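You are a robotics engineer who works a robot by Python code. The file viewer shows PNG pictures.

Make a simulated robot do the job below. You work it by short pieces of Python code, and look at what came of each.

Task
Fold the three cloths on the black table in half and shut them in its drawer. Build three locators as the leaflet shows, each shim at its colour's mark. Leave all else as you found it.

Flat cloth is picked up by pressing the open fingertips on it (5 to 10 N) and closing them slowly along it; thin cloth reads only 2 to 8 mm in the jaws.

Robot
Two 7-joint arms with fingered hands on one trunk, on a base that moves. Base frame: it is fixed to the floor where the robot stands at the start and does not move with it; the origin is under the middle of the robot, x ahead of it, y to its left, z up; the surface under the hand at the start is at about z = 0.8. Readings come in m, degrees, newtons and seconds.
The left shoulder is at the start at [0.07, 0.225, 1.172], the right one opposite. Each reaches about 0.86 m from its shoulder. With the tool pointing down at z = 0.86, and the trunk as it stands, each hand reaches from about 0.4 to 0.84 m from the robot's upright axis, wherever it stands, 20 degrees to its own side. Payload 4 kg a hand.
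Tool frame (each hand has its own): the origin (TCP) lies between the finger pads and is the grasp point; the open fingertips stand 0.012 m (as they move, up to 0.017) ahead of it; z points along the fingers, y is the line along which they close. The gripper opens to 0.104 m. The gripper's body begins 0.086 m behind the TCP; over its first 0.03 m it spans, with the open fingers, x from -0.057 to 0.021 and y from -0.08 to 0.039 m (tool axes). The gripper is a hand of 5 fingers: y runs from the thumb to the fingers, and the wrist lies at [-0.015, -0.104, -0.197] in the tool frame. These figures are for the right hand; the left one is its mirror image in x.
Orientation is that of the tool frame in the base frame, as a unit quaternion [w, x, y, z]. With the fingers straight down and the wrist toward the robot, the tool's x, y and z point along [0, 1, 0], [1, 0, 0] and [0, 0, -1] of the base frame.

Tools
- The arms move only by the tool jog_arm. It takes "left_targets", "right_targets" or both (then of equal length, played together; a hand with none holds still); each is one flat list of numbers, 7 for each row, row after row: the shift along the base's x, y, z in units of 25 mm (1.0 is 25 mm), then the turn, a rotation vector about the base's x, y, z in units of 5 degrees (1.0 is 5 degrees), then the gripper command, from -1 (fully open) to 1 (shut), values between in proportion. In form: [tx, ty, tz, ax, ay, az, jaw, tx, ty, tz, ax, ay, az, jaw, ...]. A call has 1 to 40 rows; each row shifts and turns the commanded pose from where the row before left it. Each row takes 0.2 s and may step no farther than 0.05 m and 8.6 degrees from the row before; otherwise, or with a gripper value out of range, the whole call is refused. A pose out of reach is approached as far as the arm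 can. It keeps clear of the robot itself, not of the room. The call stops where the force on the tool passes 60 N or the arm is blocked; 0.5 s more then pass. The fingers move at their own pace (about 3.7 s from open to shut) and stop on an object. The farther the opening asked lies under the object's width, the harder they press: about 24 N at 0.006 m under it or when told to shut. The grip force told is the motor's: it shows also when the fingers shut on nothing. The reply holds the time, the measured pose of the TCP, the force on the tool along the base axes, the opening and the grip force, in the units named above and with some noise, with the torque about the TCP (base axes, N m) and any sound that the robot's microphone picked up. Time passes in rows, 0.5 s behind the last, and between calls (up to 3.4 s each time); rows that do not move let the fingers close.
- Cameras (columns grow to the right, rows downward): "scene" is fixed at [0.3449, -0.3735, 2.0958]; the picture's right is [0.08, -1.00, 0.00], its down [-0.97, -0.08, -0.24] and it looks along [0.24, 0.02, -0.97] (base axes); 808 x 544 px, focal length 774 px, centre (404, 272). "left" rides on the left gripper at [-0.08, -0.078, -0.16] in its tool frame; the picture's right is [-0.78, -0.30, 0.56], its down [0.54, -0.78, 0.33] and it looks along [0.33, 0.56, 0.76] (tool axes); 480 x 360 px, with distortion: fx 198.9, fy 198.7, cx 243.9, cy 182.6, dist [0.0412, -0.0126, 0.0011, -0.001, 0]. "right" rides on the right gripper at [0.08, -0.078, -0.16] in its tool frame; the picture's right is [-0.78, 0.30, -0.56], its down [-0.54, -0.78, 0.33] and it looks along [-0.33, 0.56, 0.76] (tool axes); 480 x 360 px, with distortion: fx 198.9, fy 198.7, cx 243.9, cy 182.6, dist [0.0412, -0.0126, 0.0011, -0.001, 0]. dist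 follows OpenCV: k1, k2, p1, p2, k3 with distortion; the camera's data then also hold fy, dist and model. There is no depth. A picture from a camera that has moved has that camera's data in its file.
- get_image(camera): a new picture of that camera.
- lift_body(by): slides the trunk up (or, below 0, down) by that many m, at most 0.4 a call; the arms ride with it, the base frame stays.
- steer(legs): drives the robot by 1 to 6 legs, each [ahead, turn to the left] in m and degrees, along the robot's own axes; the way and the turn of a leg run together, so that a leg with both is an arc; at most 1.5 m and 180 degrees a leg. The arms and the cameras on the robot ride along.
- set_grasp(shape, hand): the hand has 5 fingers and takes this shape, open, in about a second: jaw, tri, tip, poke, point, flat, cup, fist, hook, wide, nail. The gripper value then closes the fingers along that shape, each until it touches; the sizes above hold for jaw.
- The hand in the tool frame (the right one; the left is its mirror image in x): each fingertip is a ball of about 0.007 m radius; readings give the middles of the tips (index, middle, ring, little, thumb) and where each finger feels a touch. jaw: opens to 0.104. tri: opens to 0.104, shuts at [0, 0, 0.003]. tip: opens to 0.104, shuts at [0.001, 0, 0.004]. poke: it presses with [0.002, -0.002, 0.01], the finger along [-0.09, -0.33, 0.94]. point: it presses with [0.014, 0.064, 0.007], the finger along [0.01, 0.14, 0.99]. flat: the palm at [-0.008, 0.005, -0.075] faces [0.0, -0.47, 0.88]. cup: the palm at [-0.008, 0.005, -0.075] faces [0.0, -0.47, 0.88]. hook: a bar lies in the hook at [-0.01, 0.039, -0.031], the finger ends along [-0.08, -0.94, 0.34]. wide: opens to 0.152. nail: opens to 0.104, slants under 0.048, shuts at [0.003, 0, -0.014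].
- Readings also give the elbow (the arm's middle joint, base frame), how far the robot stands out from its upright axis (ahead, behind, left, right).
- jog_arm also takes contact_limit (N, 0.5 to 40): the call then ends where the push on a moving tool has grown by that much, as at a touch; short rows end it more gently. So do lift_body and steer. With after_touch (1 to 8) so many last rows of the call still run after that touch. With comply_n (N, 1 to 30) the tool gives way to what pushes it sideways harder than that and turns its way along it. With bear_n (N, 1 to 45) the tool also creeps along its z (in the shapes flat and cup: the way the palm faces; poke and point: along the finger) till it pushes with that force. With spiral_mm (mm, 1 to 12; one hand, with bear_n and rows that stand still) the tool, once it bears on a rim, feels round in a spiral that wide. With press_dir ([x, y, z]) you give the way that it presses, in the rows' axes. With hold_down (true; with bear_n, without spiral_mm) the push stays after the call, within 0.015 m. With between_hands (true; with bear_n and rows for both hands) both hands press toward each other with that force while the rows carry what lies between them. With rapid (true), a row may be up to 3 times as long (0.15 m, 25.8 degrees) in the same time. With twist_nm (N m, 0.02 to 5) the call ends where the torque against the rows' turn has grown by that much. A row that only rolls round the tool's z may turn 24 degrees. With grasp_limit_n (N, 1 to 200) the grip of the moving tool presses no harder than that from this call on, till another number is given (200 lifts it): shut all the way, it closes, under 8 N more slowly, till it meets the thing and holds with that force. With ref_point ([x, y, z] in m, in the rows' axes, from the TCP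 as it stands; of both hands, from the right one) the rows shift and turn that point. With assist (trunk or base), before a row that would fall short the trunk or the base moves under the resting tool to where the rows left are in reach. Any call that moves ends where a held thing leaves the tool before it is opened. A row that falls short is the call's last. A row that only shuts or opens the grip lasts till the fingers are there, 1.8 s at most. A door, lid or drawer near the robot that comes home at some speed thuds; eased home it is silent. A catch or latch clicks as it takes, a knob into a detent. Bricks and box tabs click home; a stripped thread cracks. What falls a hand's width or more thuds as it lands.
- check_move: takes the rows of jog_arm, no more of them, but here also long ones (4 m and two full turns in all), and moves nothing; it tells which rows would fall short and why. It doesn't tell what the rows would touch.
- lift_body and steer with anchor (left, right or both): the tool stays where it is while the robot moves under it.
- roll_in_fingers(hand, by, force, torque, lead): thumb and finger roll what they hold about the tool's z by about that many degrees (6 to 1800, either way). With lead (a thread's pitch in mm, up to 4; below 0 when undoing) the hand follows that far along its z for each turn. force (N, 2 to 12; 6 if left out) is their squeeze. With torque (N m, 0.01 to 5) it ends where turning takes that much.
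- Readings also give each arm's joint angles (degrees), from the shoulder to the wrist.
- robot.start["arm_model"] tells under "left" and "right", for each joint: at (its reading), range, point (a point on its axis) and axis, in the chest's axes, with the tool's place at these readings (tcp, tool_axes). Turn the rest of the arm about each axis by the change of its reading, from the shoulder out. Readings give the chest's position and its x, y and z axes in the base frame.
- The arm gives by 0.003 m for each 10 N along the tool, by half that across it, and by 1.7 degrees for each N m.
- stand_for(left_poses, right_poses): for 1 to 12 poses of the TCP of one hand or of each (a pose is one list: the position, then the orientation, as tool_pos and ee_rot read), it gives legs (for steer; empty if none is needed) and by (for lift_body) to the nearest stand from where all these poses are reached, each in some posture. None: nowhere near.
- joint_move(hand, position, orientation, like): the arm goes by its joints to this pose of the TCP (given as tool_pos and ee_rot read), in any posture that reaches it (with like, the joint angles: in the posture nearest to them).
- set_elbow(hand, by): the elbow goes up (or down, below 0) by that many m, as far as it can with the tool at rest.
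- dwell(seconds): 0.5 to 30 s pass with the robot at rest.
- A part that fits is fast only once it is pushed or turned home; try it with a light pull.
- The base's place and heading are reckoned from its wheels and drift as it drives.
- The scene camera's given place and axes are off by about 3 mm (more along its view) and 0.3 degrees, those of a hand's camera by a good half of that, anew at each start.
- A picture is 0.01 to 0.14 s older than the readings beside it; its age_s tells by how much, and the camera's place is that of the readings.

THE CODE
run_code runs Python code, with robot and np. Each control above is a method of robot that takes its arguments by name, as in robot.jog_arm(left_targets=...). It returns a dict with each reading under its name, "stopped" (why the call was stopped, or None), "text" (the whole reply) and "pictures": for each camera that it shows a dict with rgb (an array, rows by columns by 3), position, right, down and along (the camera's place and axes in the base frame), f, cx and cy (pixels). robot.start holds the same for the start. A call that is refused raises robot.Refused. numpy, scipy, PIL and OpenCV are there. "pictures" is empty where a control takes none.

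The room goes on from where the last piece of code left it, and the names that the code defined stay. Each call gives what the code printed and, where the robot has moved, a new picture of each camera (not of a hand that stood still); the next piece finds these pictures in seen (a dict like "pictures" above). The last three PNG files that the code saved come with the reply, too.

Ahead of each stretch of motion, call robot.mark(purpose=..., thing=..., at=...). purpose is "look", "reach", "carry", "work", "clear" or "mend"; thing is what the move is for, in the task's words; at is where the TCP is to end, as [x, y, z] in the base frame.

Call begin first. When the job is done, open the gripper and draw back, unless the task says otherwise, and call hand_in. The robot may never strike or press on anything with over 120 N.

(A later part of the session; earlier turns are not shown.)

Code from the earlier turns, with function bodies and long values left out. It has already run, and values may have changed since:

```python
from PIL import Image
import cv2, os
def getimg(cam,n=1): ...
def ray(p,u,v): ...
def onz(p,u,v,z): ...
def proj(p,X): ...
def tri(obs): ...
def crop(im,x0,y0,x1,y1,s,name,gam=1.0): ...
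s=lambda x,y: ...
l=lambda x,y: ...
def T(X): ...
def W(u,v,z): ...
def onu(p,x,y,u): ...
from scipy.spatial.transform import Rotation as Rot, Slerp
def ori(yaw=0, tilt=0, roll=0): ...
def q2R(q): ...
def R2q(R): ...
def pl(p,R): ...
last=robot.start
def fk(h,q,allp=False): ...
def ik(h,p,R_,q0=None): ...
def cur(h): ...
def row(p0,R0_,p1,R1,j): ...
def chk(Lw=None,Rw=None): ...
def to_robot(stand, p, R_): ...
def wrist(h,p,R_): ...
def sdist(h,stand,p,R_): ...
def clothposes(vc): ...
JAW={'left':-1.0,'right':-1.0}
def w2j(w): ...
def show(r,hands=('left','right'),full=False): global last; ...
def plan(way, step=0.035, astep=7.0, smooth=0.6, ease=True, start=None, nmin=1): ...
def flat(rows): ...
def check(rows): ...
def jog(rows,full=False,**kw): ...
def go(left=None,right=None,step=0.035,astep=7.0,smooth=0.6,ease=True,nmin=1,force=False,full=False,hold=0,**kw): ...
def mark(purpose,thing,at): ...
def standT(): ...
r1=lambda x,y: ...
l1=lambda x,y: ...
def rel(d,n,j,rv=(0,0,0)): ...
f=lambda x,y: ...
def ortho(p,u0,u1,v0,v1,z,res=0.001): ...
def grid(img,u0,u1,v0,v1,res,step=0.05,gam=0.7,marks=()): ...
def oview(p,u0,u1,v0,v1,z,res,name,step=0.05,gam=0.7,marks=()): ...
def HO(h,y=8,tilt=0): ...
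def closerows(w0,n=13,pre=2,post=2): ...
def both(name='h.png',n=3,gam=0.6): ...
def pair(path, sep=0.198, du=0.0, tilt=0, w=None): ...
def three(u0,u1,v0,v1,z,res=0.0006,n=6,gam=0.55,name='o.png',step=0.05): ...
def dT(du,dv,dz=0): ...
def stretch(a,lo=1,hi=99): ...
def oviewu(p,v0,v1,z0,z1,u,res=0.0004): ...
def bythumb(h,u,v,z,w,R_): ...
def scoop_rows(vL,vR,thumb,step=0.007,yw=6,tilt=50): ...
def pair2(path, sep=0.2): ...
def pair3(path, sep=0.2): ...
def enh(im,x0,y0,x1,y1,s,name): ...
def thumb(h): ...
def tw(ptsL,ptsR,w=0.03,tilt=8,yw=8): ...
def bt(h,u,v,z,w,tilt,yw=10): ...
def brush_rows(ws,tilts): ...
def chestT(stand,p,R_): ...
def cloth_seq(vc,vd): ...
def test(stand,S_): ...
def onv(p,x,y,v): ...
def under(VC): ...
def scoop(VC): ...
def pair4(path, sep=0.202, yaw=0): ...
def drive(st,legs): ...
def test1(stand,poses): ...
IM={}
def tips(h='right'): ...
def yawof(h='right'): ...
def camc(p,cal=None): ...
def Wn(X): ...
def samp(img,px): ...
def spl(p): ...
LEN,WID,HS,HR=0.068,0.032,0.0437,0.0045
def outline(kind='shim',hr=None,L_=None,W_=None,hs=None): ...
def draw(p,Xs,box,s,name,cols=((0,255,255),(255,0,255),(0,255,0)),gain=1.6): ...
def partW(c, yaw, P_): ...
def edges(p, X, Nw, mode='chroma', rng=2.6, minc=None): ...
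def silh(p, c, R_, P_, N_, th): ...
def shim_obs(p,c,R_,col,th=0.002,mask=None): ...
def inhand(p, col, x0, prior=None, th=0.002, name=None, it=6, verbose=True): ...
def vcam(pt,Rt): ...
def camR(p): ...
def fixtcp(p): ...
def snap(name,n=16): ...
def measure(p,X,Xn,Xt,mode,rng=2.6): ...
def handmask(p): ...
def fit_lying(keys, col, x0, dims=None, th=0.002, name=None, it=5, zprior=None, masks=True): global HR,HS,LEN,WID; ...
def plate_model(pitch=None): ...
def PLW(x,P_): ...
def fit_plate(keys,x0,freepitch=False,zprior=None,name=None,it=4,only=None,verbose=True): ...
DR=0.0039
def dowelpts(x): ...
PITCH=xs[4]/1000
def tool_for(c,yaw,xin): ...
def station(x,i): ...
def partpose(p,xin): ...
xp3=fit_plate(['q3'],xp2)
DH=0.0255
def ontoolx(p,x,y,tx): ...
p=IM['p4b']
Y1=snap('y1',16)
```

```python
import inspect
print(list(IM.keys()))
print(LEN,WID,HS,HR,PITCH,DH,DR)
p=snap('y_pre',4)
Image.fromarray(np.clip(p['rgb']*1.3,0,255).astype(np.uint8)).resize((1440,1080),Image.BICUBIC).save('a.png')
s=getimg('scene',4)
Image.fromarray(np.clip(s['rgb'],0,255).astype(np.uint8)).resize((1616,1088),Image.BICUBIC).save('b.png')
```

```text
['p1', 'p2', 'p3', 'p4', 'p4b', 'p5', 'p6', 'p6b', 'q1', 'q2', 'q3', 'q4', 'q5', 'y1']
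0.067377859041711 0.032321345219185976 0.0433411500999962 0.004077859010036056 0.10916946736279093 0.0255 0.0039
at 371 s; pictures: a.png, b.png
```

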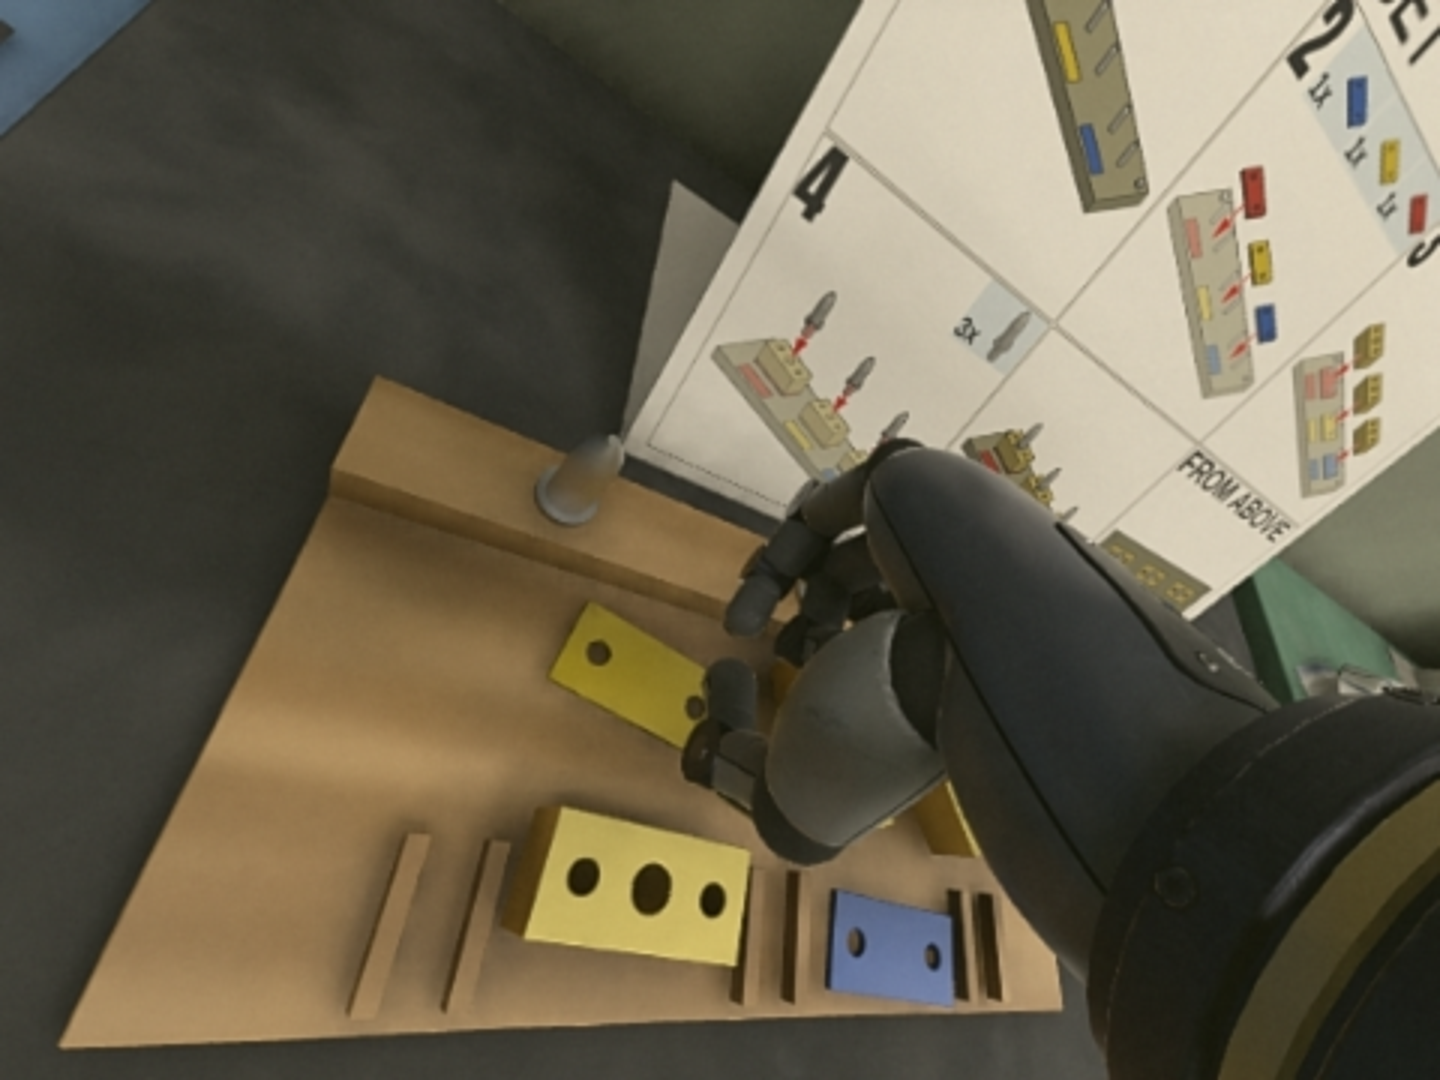

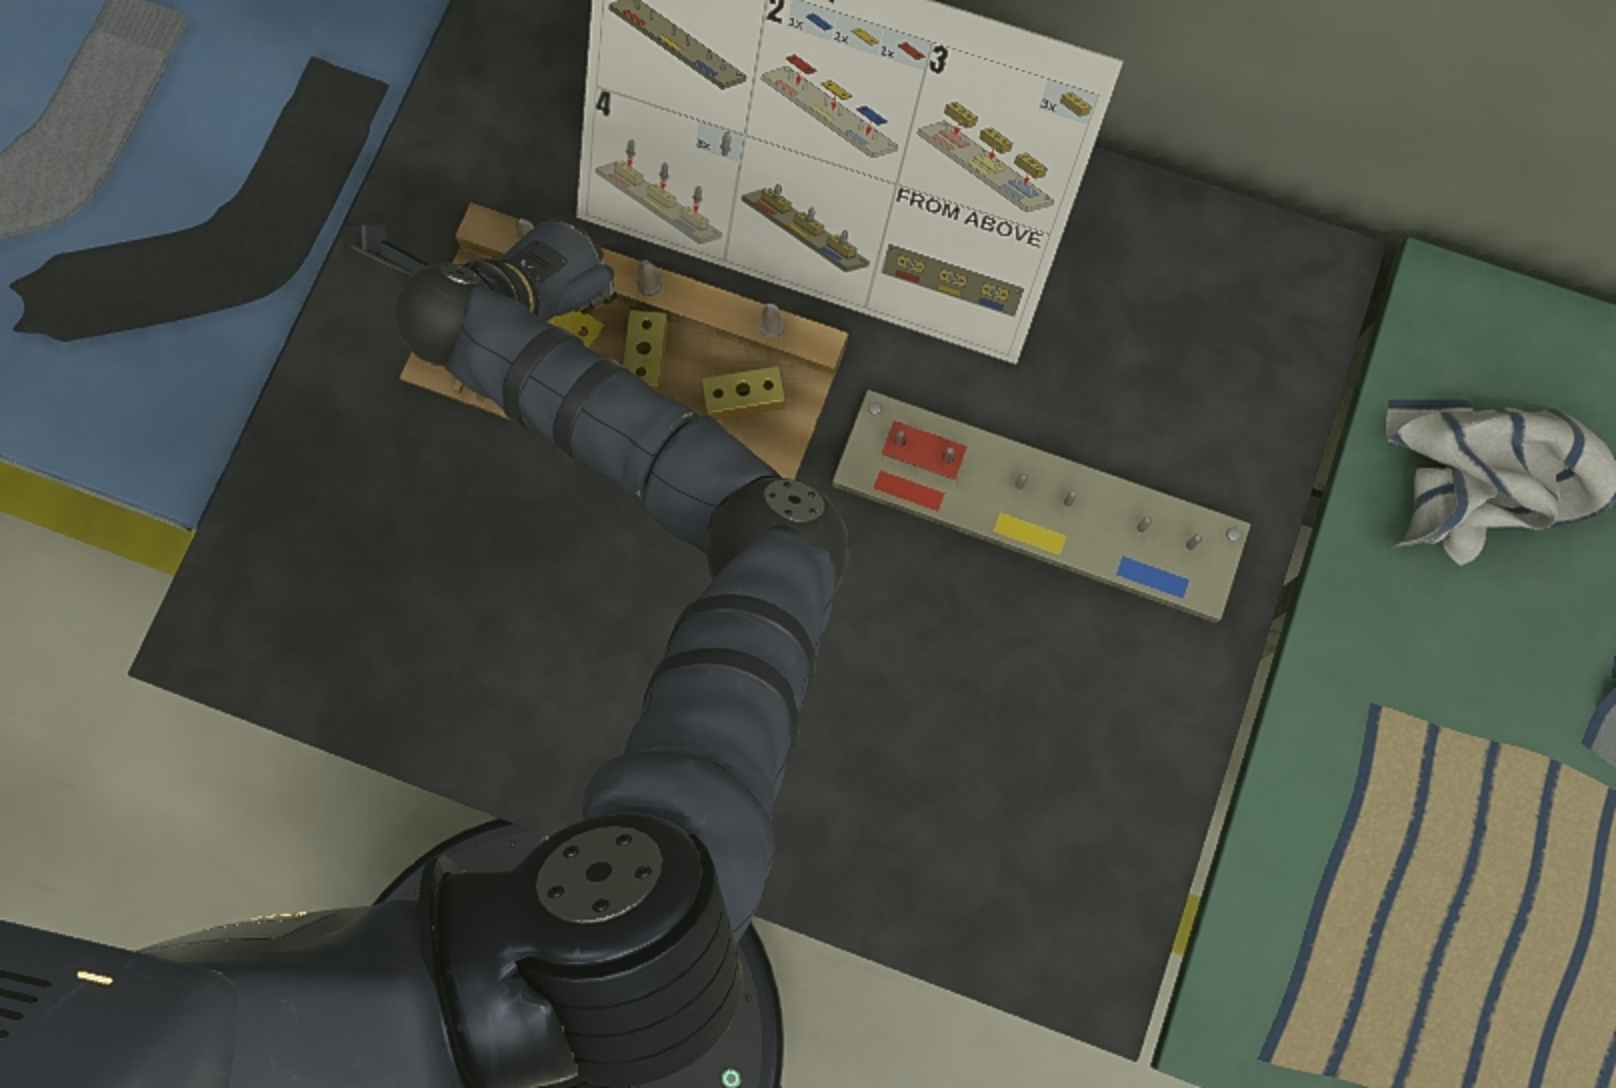

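```python
mark('reach','yellow shim',W(0.4228,0.2284,0.804))
r=go(right=[(W(0.4228,0.2284,0.809),ori(-13.9),None)],step=0.015,contact_limit=8)
r=jog({'right':rel([0,0,0],5,JAW['right'])},bear_n=3.5)
print(tips())
p=snap('y2',4)
enh(p,140,150,330,330,6,'a.png')
```

```text
t 373.3 stopped: None
  right T [0.4217 0.2292 0.8111] F [-4.1, 0.2, 6.2] M [-0.22, -0.2, 0.01] w 0.0083 grip 0.1 q [44.8, 22.4, -65.7, 66.1, 12.3, -78.0, 95.9]
  | right_touch: [[0.0029, 0.0342, -0.0179], -, -, -, -]
  | right joints allow a turn about the tool's z of: [50.0, -70.0]
t 374.5 stopped: None
  right T [0.4209 0.2294 0.8108] F [-3.9, 2.0, 3.9] M [-0.17, -0.03, 0.12] w 0.0085 grip 0.2 q [44.7, 22.5, -65.7, 66.2, 12.3, -78.0, 95.8]
  | left_mean force: [-1.77, -1.04, -0.31]
  | right_mean force: [-3.62, 1.74, 4.1]
  | right_touch: [[0.0016, 0.0361, -0.0185], -, -, -, -]
  | right joints allow a turn about the tool's z of: [50.0, -70.0]
(array([0.4324, 0.2303, 0.825 ]), array([0.41  , 0.2356, 0.8254]))
at 375 s; pictures: scene, right, a.png
```

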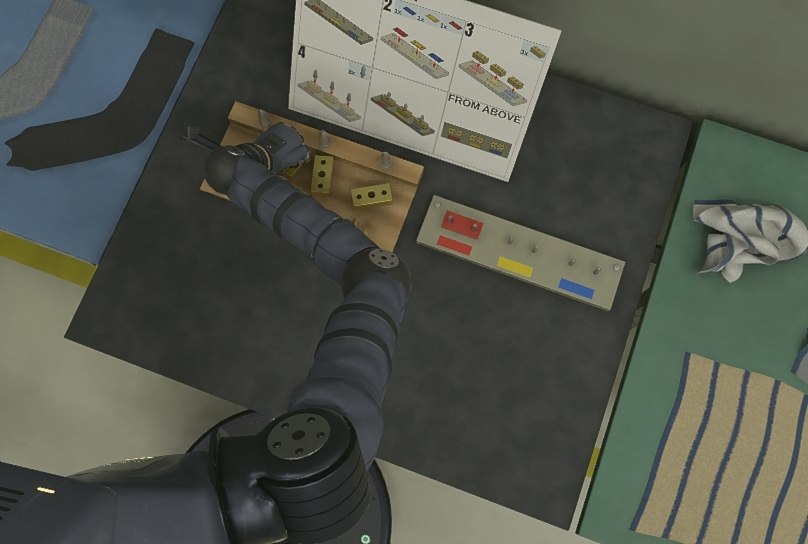

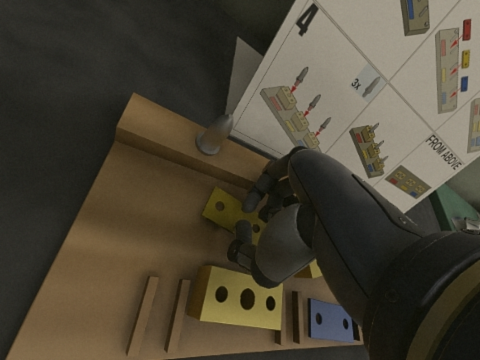

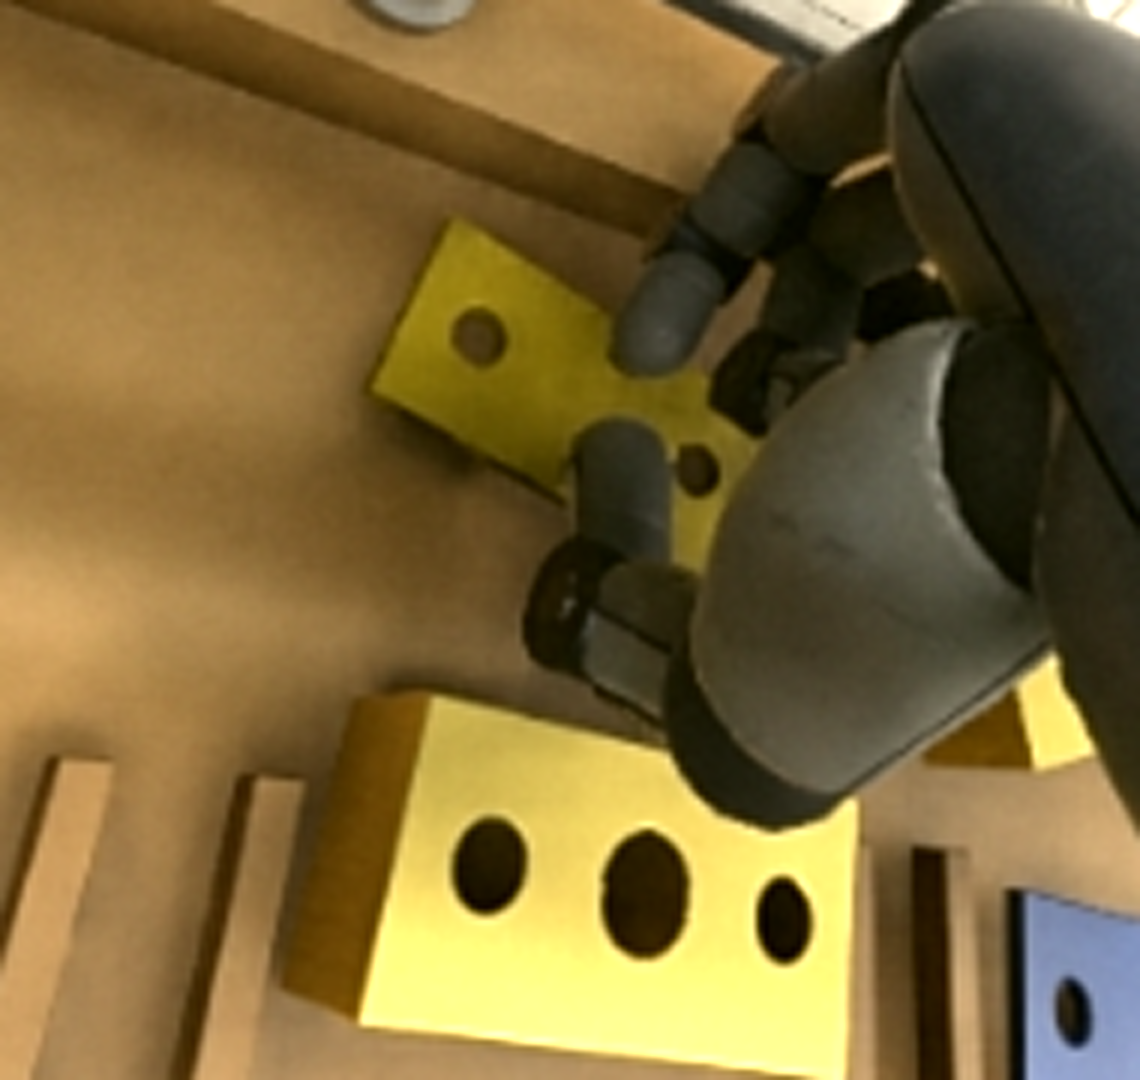

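```python
print(last['right_fingertips'])
Rg=ori(-41)
c=W(0.4205,0.2318,0)
pg=c-Rg.apply([0.0035,-0.0013,0]); 
mark('reach','yellow shim',pg+[0,0,0.804])
r=go(right=[(pg+[0,0,0.813],Rg,None),(pg+[0,0,0.8075],Rg,None)],step=0.004,astep=7,smooth=0.3)
r=jog({'right':rel([0,0,0],5,JAW['right'])},bear_n=3.5)
print(tips())
p=snap('y2',4)
enh(p,140,150,330,330,6,'a.png')
```

```text
[[0.0036, 0.0111, -0.0141], [-0.0094, -0.0047, -0.0465], [-0.0252, -0.0066, -0.0547], [-0.0362, -0.0082, -0.0622], [0.0033, -0.012, -0.0147]]
t 376.1 stopped: None
  right T [0.4217 0.2265 0.8073] F [-0.7, 0.0, 1.6] M [-0.25, 0.11, 0.25] w 0.0099 grip 0.0 q [46.7, 12.4, -58.9, 51.2, 11.1, -89.2, 111.5]
  | right joints allow a turn about the tool's z of: [20.0, -100.0]
t 377.3 stopped: None
  right T [0.4215 0.227  0.8052] F [-1.0, 1.0, 2.4] M [-0.39, 0.05, 0.23] w 0.0099 grip 0.0 q [46.6, 12.1, -59.0, 50.6, 11.0, -88.7, 111.4]
  | left_mean force: [-1.78, -1.0, -0.28]
  | right_mean force: [-0.72, 0.94, 1.88]
  | right_touch: [[0.0062, 0.0147, -0.0077], -, -, -, -]
  | right joints allow a turn about the tool's z of: [20.0, -100.0]
(array([0.4325, 0.2214, 0.8186]), array([0.4147, 0.2373, 0.82  ]))
at 377 s; pictures: scene, right, a.png
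```

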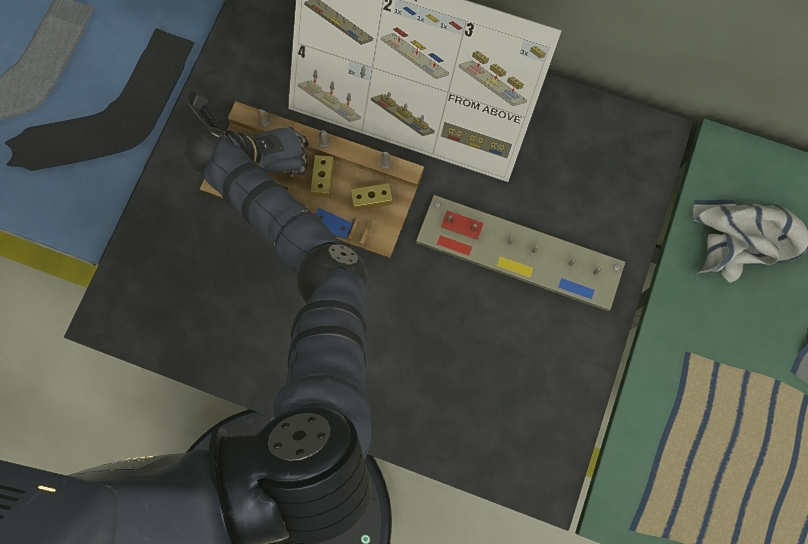

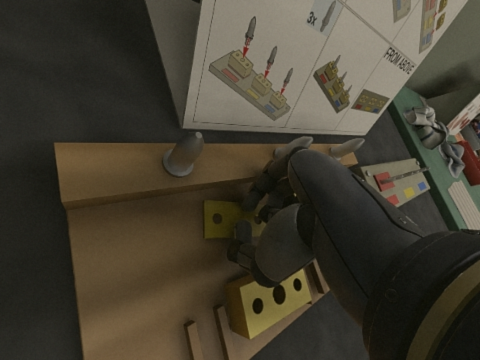

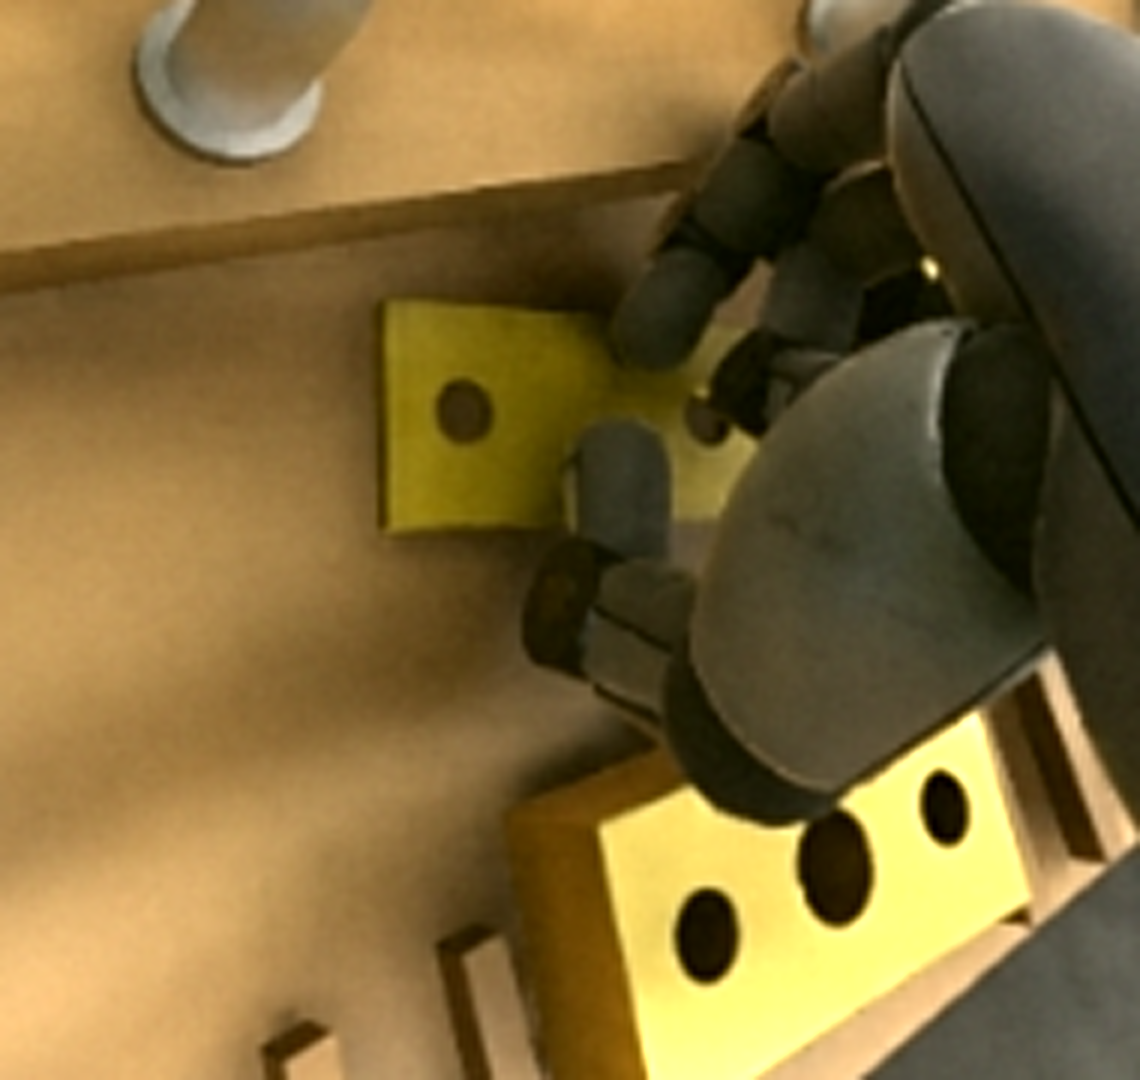

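```python
p0,R0=cur('right')
print((ori(-41).inv()*R0).as_rotvec(degrees=True))
mark('work','yellow shim',p0)
rv=R0.apply([-3.0,0,0])
r=jog({'right':rel([0,0,0],2,JAW['right'],rv)+rel([0,0,0],4,JAW['right'])},bear_n=5)
print(tips())
p=snap('y2',4)
enh(p,140,150,330,330,6,'a.png')
```

```text
[0.5488 0.1645 0.0255]
t 378.7 stopped: None
  right T [0.4217 0.2275 0.8046] F [-0.5, -0.2, 4.9] M [0.04, 0.08, 0.21] w 0.009 grip 0.1 q [47.0, 10.6, -60.3, 48.5, 8.8, -89.3, 112.6]
  | left_mean force: [-1.82, -0.98, -0.25]
  | right_mean force: [-0.6, -0.19, 4.33]
  | right_touch: [[0.0072, 0.0075, -0.0068], -, -, -, [0.0033, -0.0113, -0.0072]]
  | right joints allow a turn about the tool's z of: [20.0, -100.0]
(array([0.4312, 0.2228, 0.8192]), array([0.4143, 0.2383, 0.8188]))
at 379 s; pictures: scene, right, a.png
```

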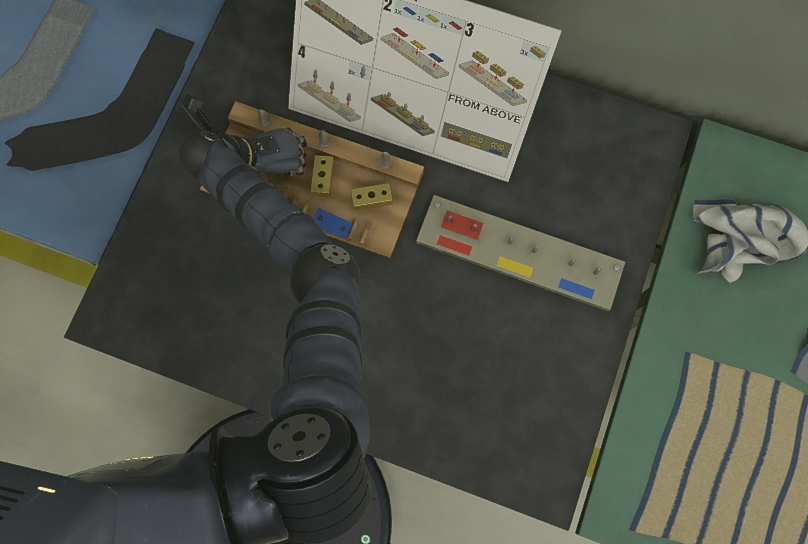

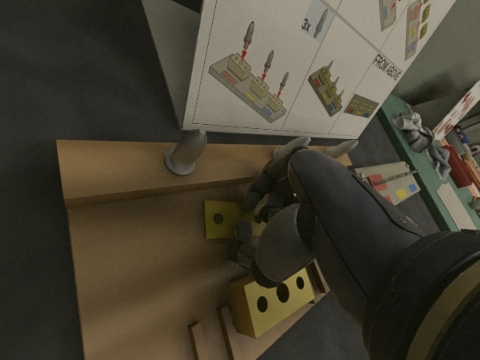

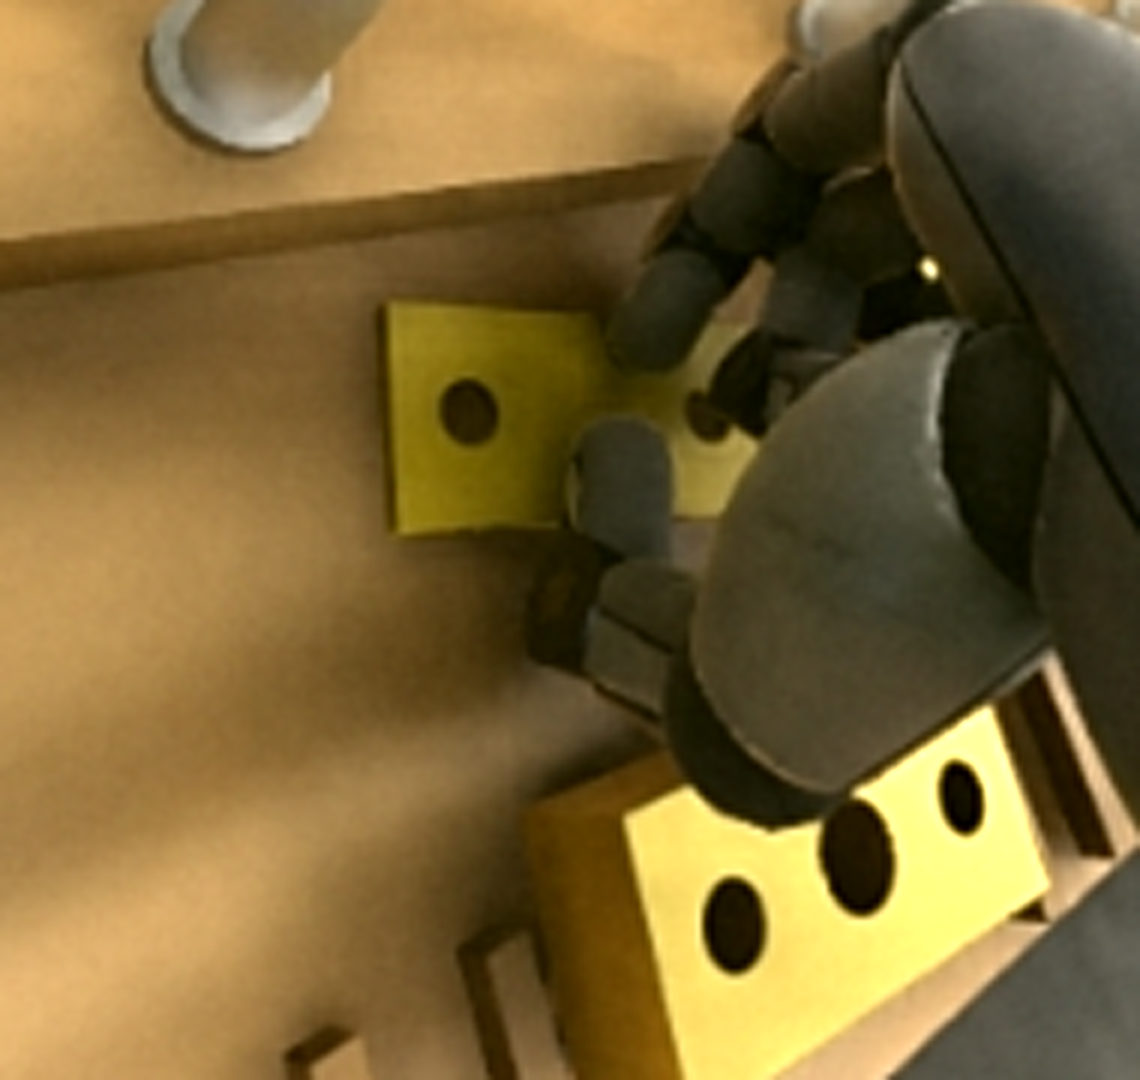

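```python
p0,R0=cur('right')
mark('work','yellow shim',p0+dT(-0.025,0.073))
rows=plan({'right':[(p0+dT(-0.004,0.034),R0,None),(p0+dT(-0.017,0.065),R0,None),(p0+dT(-0.025,0.073),R0,None)]},step=0.009,smooth=0.8)
print(len(rows['right']),check(rows))
r=jog(rows,bear_n=5)
print(tips())
p=snap('y3',8)
enh(p,140,150,330,330,6,'a.png')
```

```text
11 every row is in reach
t 381.4 stopped: None
  right T [0.3969 0.299  0.8037] F [-1.0, -2.7, 5.1] M [-0.05, 0.03, 0.12] w 0.0094 grip 0.1 q [53.3, -5.9, -60.3, 24.7, 6.8, -82.8, 113.7]
  | right_touch: [[0.0056, 0.007, -0.0082], -, -, -, -]
  | right joints allow a turn about the tool's z of: [0.0, -110.0]
(array([0.4065, 0.2943, 0.8183]), array([0.3896, 0.3098, 0.8178]))
at 381 s; pictures: scene, right, a.png
```

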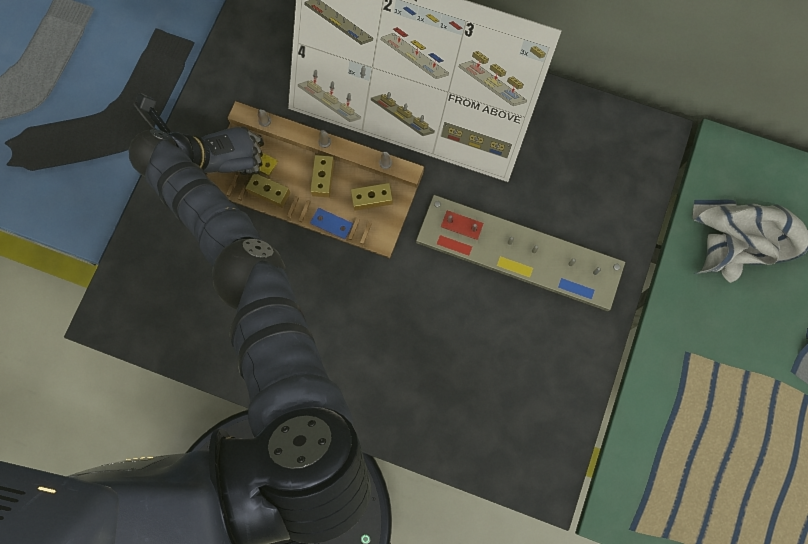

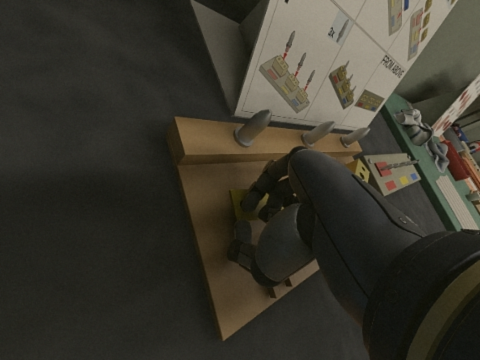

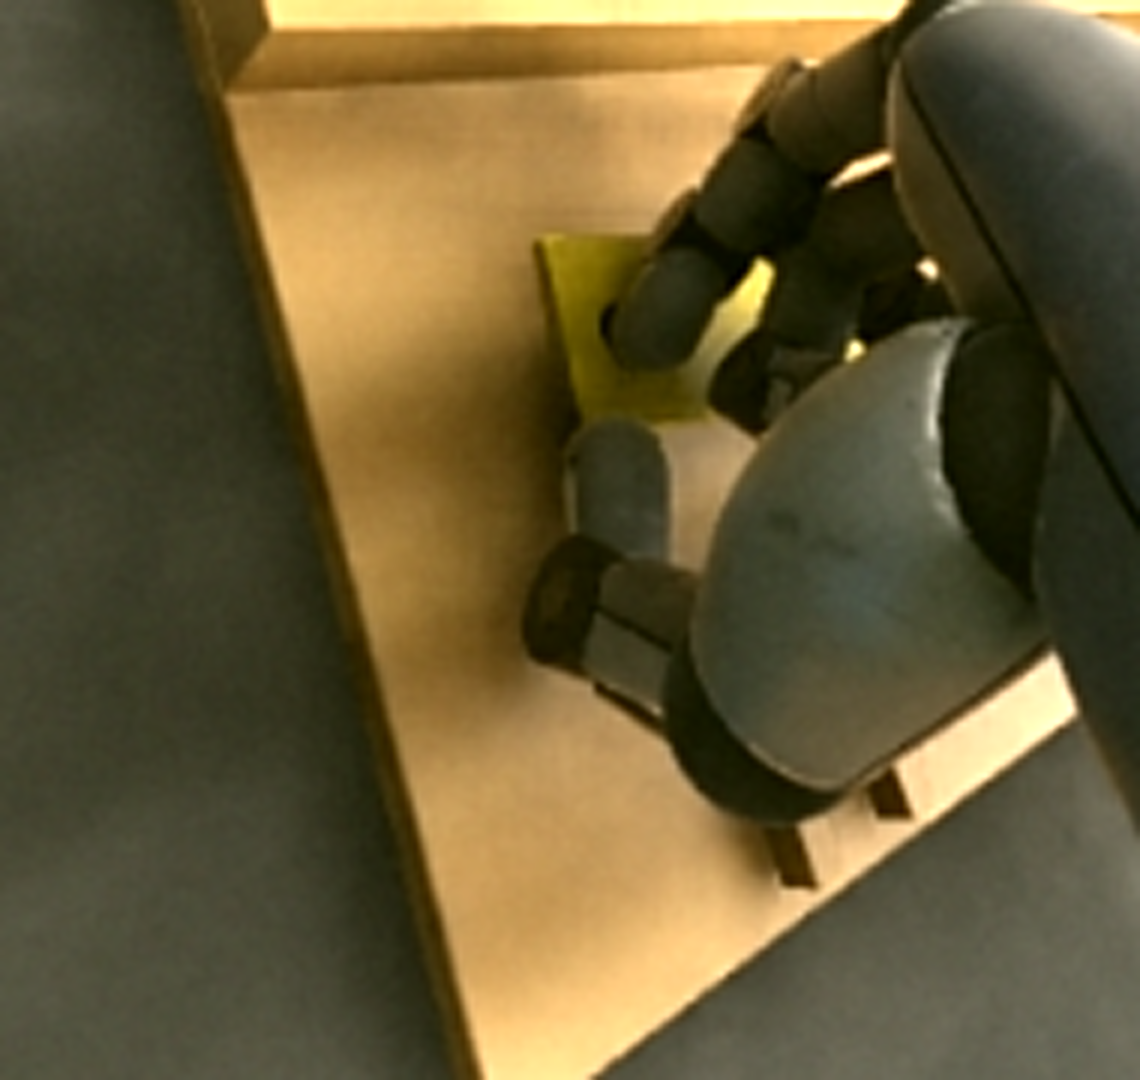

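```python
p=IM['y3']
a=oview(camc(p),0.32,0.48,0.18,0.36,0.8115,0.0002,'a.png',0.02)
s=getimg('scene',8)
oview(s,0.30,0.50,0.0,0.36,0.811,0.0003,'b.png',0.02)
for nm,(x,y) in {'far-left':(540,237),'far edge':(650,235),'near edge1':(590,419),'near edge2':(700,420),'left edge':(580,410)}.items():
    print(nm,T(onz(camc(p),140+x/6,150+y/6,0.8115)).round(4))
```

```text
far-left [0.4272 0.3042 0.8115]
far edge [0.4247 0.2819 0.8115]
near edge1 [0.3976 0.3054 0.8115]
near edge2 [0.3927 0.2844 0.8115]
left edge [0.3993 0.3067 0.8115]
at 381 s; pictures: a.png, b.png
```

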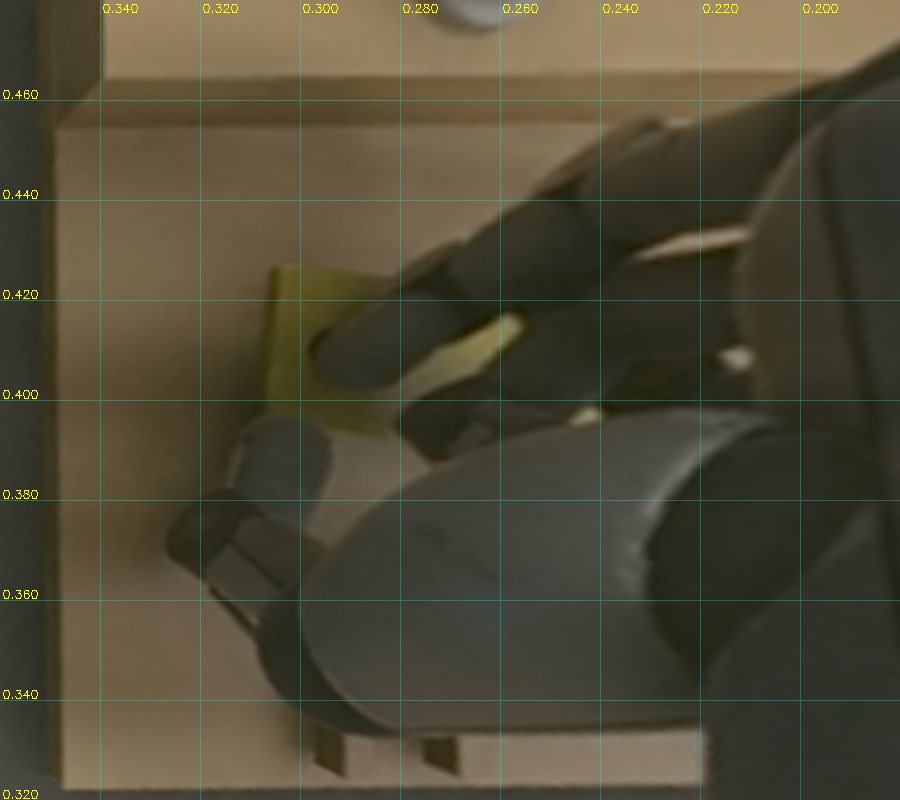

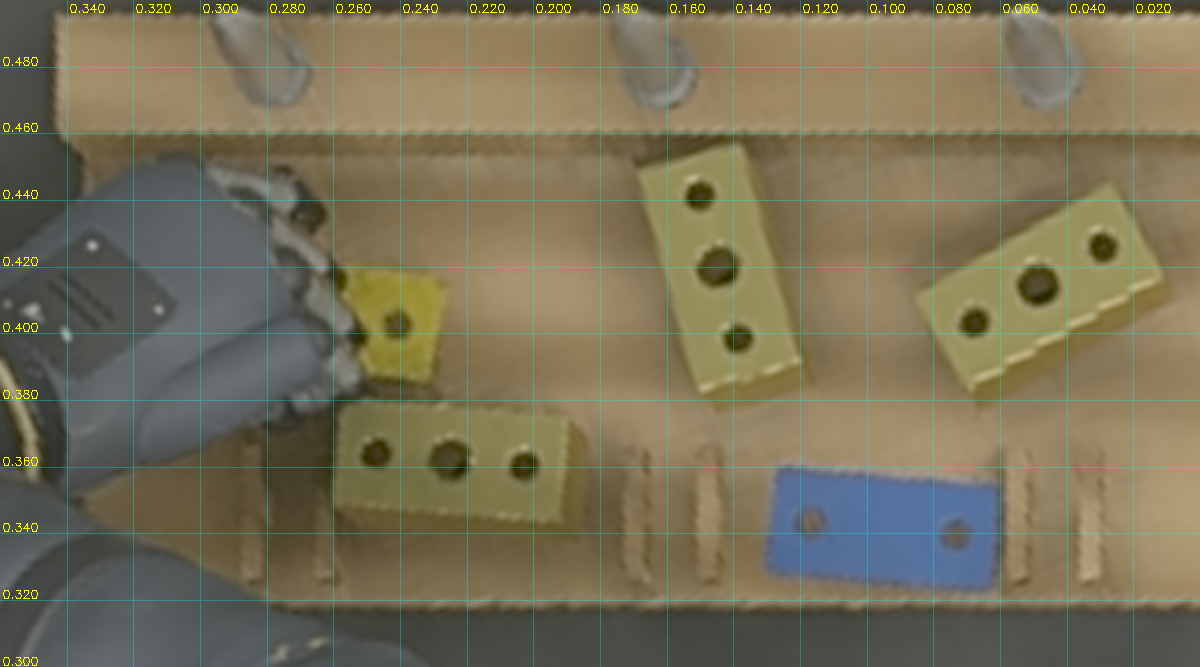

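```python
def toolview(p,x=0.003,y0=-0.075,y1=0.075,z0=-0.07,z1=0.01,res=0.0002,gain=2.5):
    pt,Rt=p['tcp']
    ys=np.arange(y0,y1,res); zs=np.arange(z0,z1,res)
    Y,Z=np.meshgrid(ys,zs); X=pt+Rt.apply(np.stack([np.full(Y.size,x),Y.ravel(),Z.ravel()],1))
    px=proj(camc(p),X).astype(np.float32)
    a=cv2.remap(p['rgb'].astype(np.float32),px[:,0].reshape(Y.shape)-0.5,px[:,1].reshape(Y.shape)-0.5,cv2.INTER_CUBIC)
    a=(np.clip(a*gain/255,0,1)**0.8*255).astype(np.uint8).copy()
    for y in np.arange(-0.07,0.071,0.01):
        c=int((y-y0)/res); cv2.line(a,(c,0),(c,a.shape[0]),(0,255,255),1); cv2.putText(a,'%d'%round(y*1000),(c+2,12),0,0.4,(255,255,0))
    for z in np.arange(-0.06,0.011,0.01):
        c=int((z-z0)/res); cv2.line(a,(0,c),(a.shape[1],c),(0,255,255),1); cv2.putText(a,'%d'%round(z*1000),(2,c-2),0,0.4,(255,255,0))
    return a
ks=['p4','p5','q1','y1','y3']
for k in ks: print(k,T(IM[k]['tcp'][0]).round(4))
ims=[toolview(IM[k]) for k in ['p4','p5','q4','y3']]
Image.fromarray(np.vstack([np.hstack(ims[:2]),np.hstack(ims[2:])])).save('a.png')
```

```text
p4 [0.4109 0.3092 0.8021]
p5 [0.4108 0.3086 0.8012]
q1 [ 0.4179 -0.1085  0.902 ]
y1 [0.4237 0.229  0.8559]
y3 [0.3983 0.2994 0.8039]
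at 381 s; pictures: a.png
```

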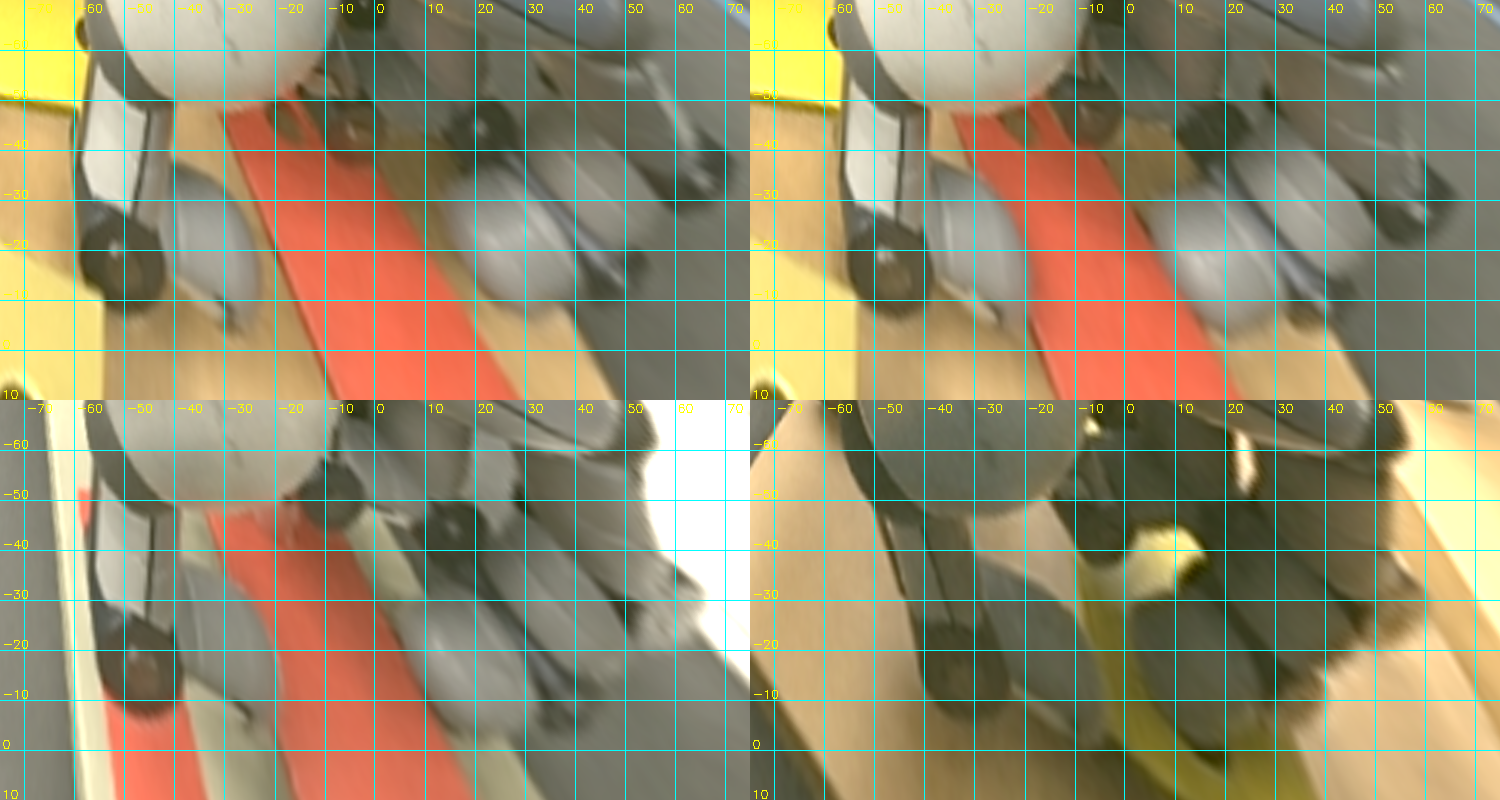

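```python
p0,R0=cur('right')
mark('work','yellow shim',p0+dT(-0.008,0.037))
rows=plan({'right':[(p0+dT(-0.007,0.018),R0,None),(p0+dT(-0.008,0.037),R0,None)]},step=0.008,smooth=0.8)
c=check(rows); print(len(rows['right']),c)
if 'every row' in c:
    r=jog(rows,bear_n=4)
    print(tips())
    p=snap('y4',8)
    a=oview(camc(p),0.32,0.48,0.2,0.38,0.8115,0.0002,'a.png',0.02)
```

```text
7 right hand would fall short: row 4, 5, 6 (row 4: the arm is stretched; short by 0.007 m and 0.0 degrees; the last pose is in reach with the trunk moved by -0.05 m; with assist the robot looks for a place from which the rows are in reach)
at 381 s; pictures: scene
```

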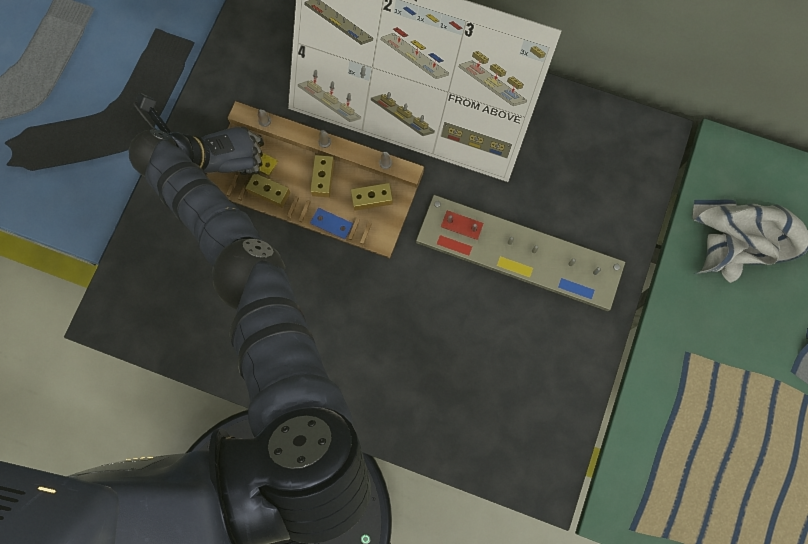

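```python
p0,R0=cur('right')
tipT=np.array([0.0036,0.0105,-0.014]); t0=p0+R0.apply(tipT)
for ang in (6,8,10,12,15,18):
    way=[]
    for f,d in ((0.5,dT(-0.007,0.018)),(1,dT(-0.008,0.037))):
        R1=Rot.from_euler('z',ang*f,degrees=True)*R0
        way.append((t0+d-R1.apply(tipT),R1,None))
    rows=plan({'right':way},step=0.008,smooth=0.8)
    c=check(rows); print(ang,len(rows['right']),c[:90])
    if 'every row' in c: break
mark('work','yellow shim',way[-1][0])
if 'every row' in c:
    r=jog(rows,bear_n=4)
    print(tips())
    p=snap('y4',8)
    a=oview(camc(p),0.32,0.48,0.2,0.38,0.8115,0.0002,'a.png',0.02)
```

```text
6 7 right hand would fall short: row 6 (row 6: the arm is stretched; short by 0.004 m and 0.0 
8 7 every row is in reach
t 383.2 stopped: None
  right T [0.3879 0.3351 0.8044] F [-1.6, 0.3, 3.8] M [-0.22, -0.03, -0.19] w 0.0085 grip 0.1 q [55.9, -12.6, -61.3, 14.3, 5.7, -74.6, 108.9]
  | right_touch: [[0.0063, 0.0075, -0.0072], -, -, -, -]
  | right joints allow a turn about the tool's z of: [0.0, -100.0]
(array([0.3984, 0.3313, 0.8171]), array([0.3782, 0.3431, 0.8196]))
at 383 s; pictures: scene, right, a.png
```

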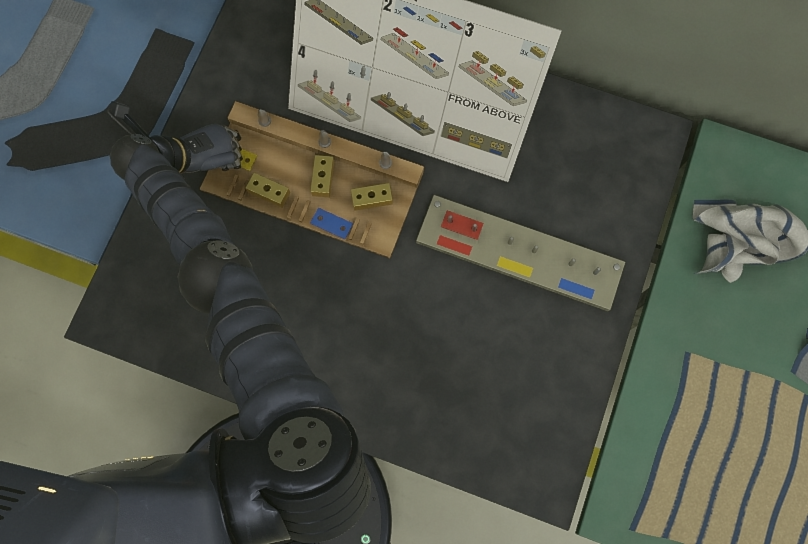

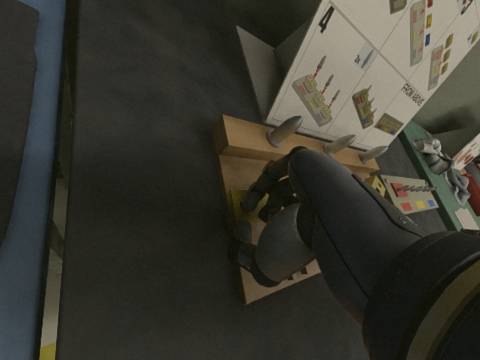

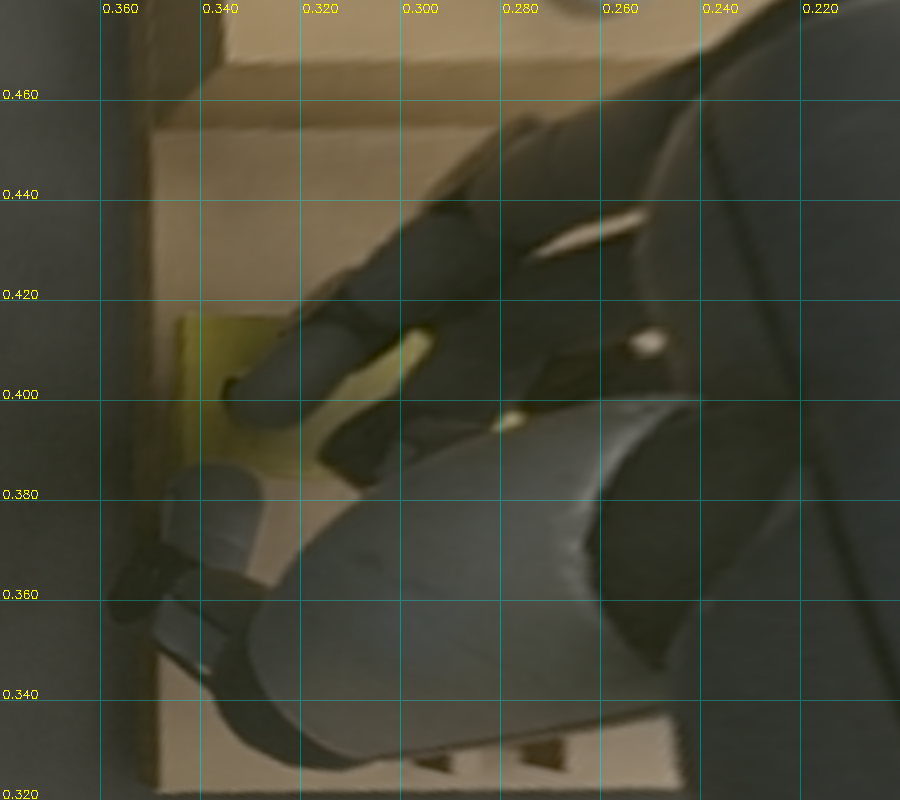

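```python
p0,R0=cur('right')
mark('reach','yellow shim',W(0.400,0.3075,0.8011))
r=go(right=[(p0+[0,0,0.008],R0,0.012),(W(0.3995,0.3075,0.8135),ori(-1),0.042)],step=0.012,astep=7,smooth=0.5,hold=2)
p=snap('y5',12)
a=oview(camc(p),0.34,0.47,0.24,0.37,0.8115,0.00015,'a.png',0.01)
print(tips(),T(p['tcp'][0]))
for x,y in ((215,215),(225,205),(230,225)): print(p['rgb'][y,x])
```

```text
t 385.1 stopped: None
  right T [0.3996 0.3076 0.8118] F [-1.3, 1.3, 1.8] M [-0.25, 0.23, -0.11] w 0.0416 grip 0.1 q [49.0, 14.5, -70.7, 58.9, 13.8, -71.0, 88.7]
  | left_mean force: [-1.74, -0.71, 0.98]
  | right_mean force: [-1.18, 1.2, 1.44]
  | right joints allow a turn about the tool's z of: [40.0, -60.0]
(array([0.4284, 0.3098, 0.8255]), array([0.3711, 0.31  , 0.8271])) [0.4002 0.3081 0.812 ]
[102.9167  89.25    22.4167]
[91.     79.1667 21.0833]
[92.1667 80.5833 21.6667]
at 385 s; pictures: scene, right, a.png
```

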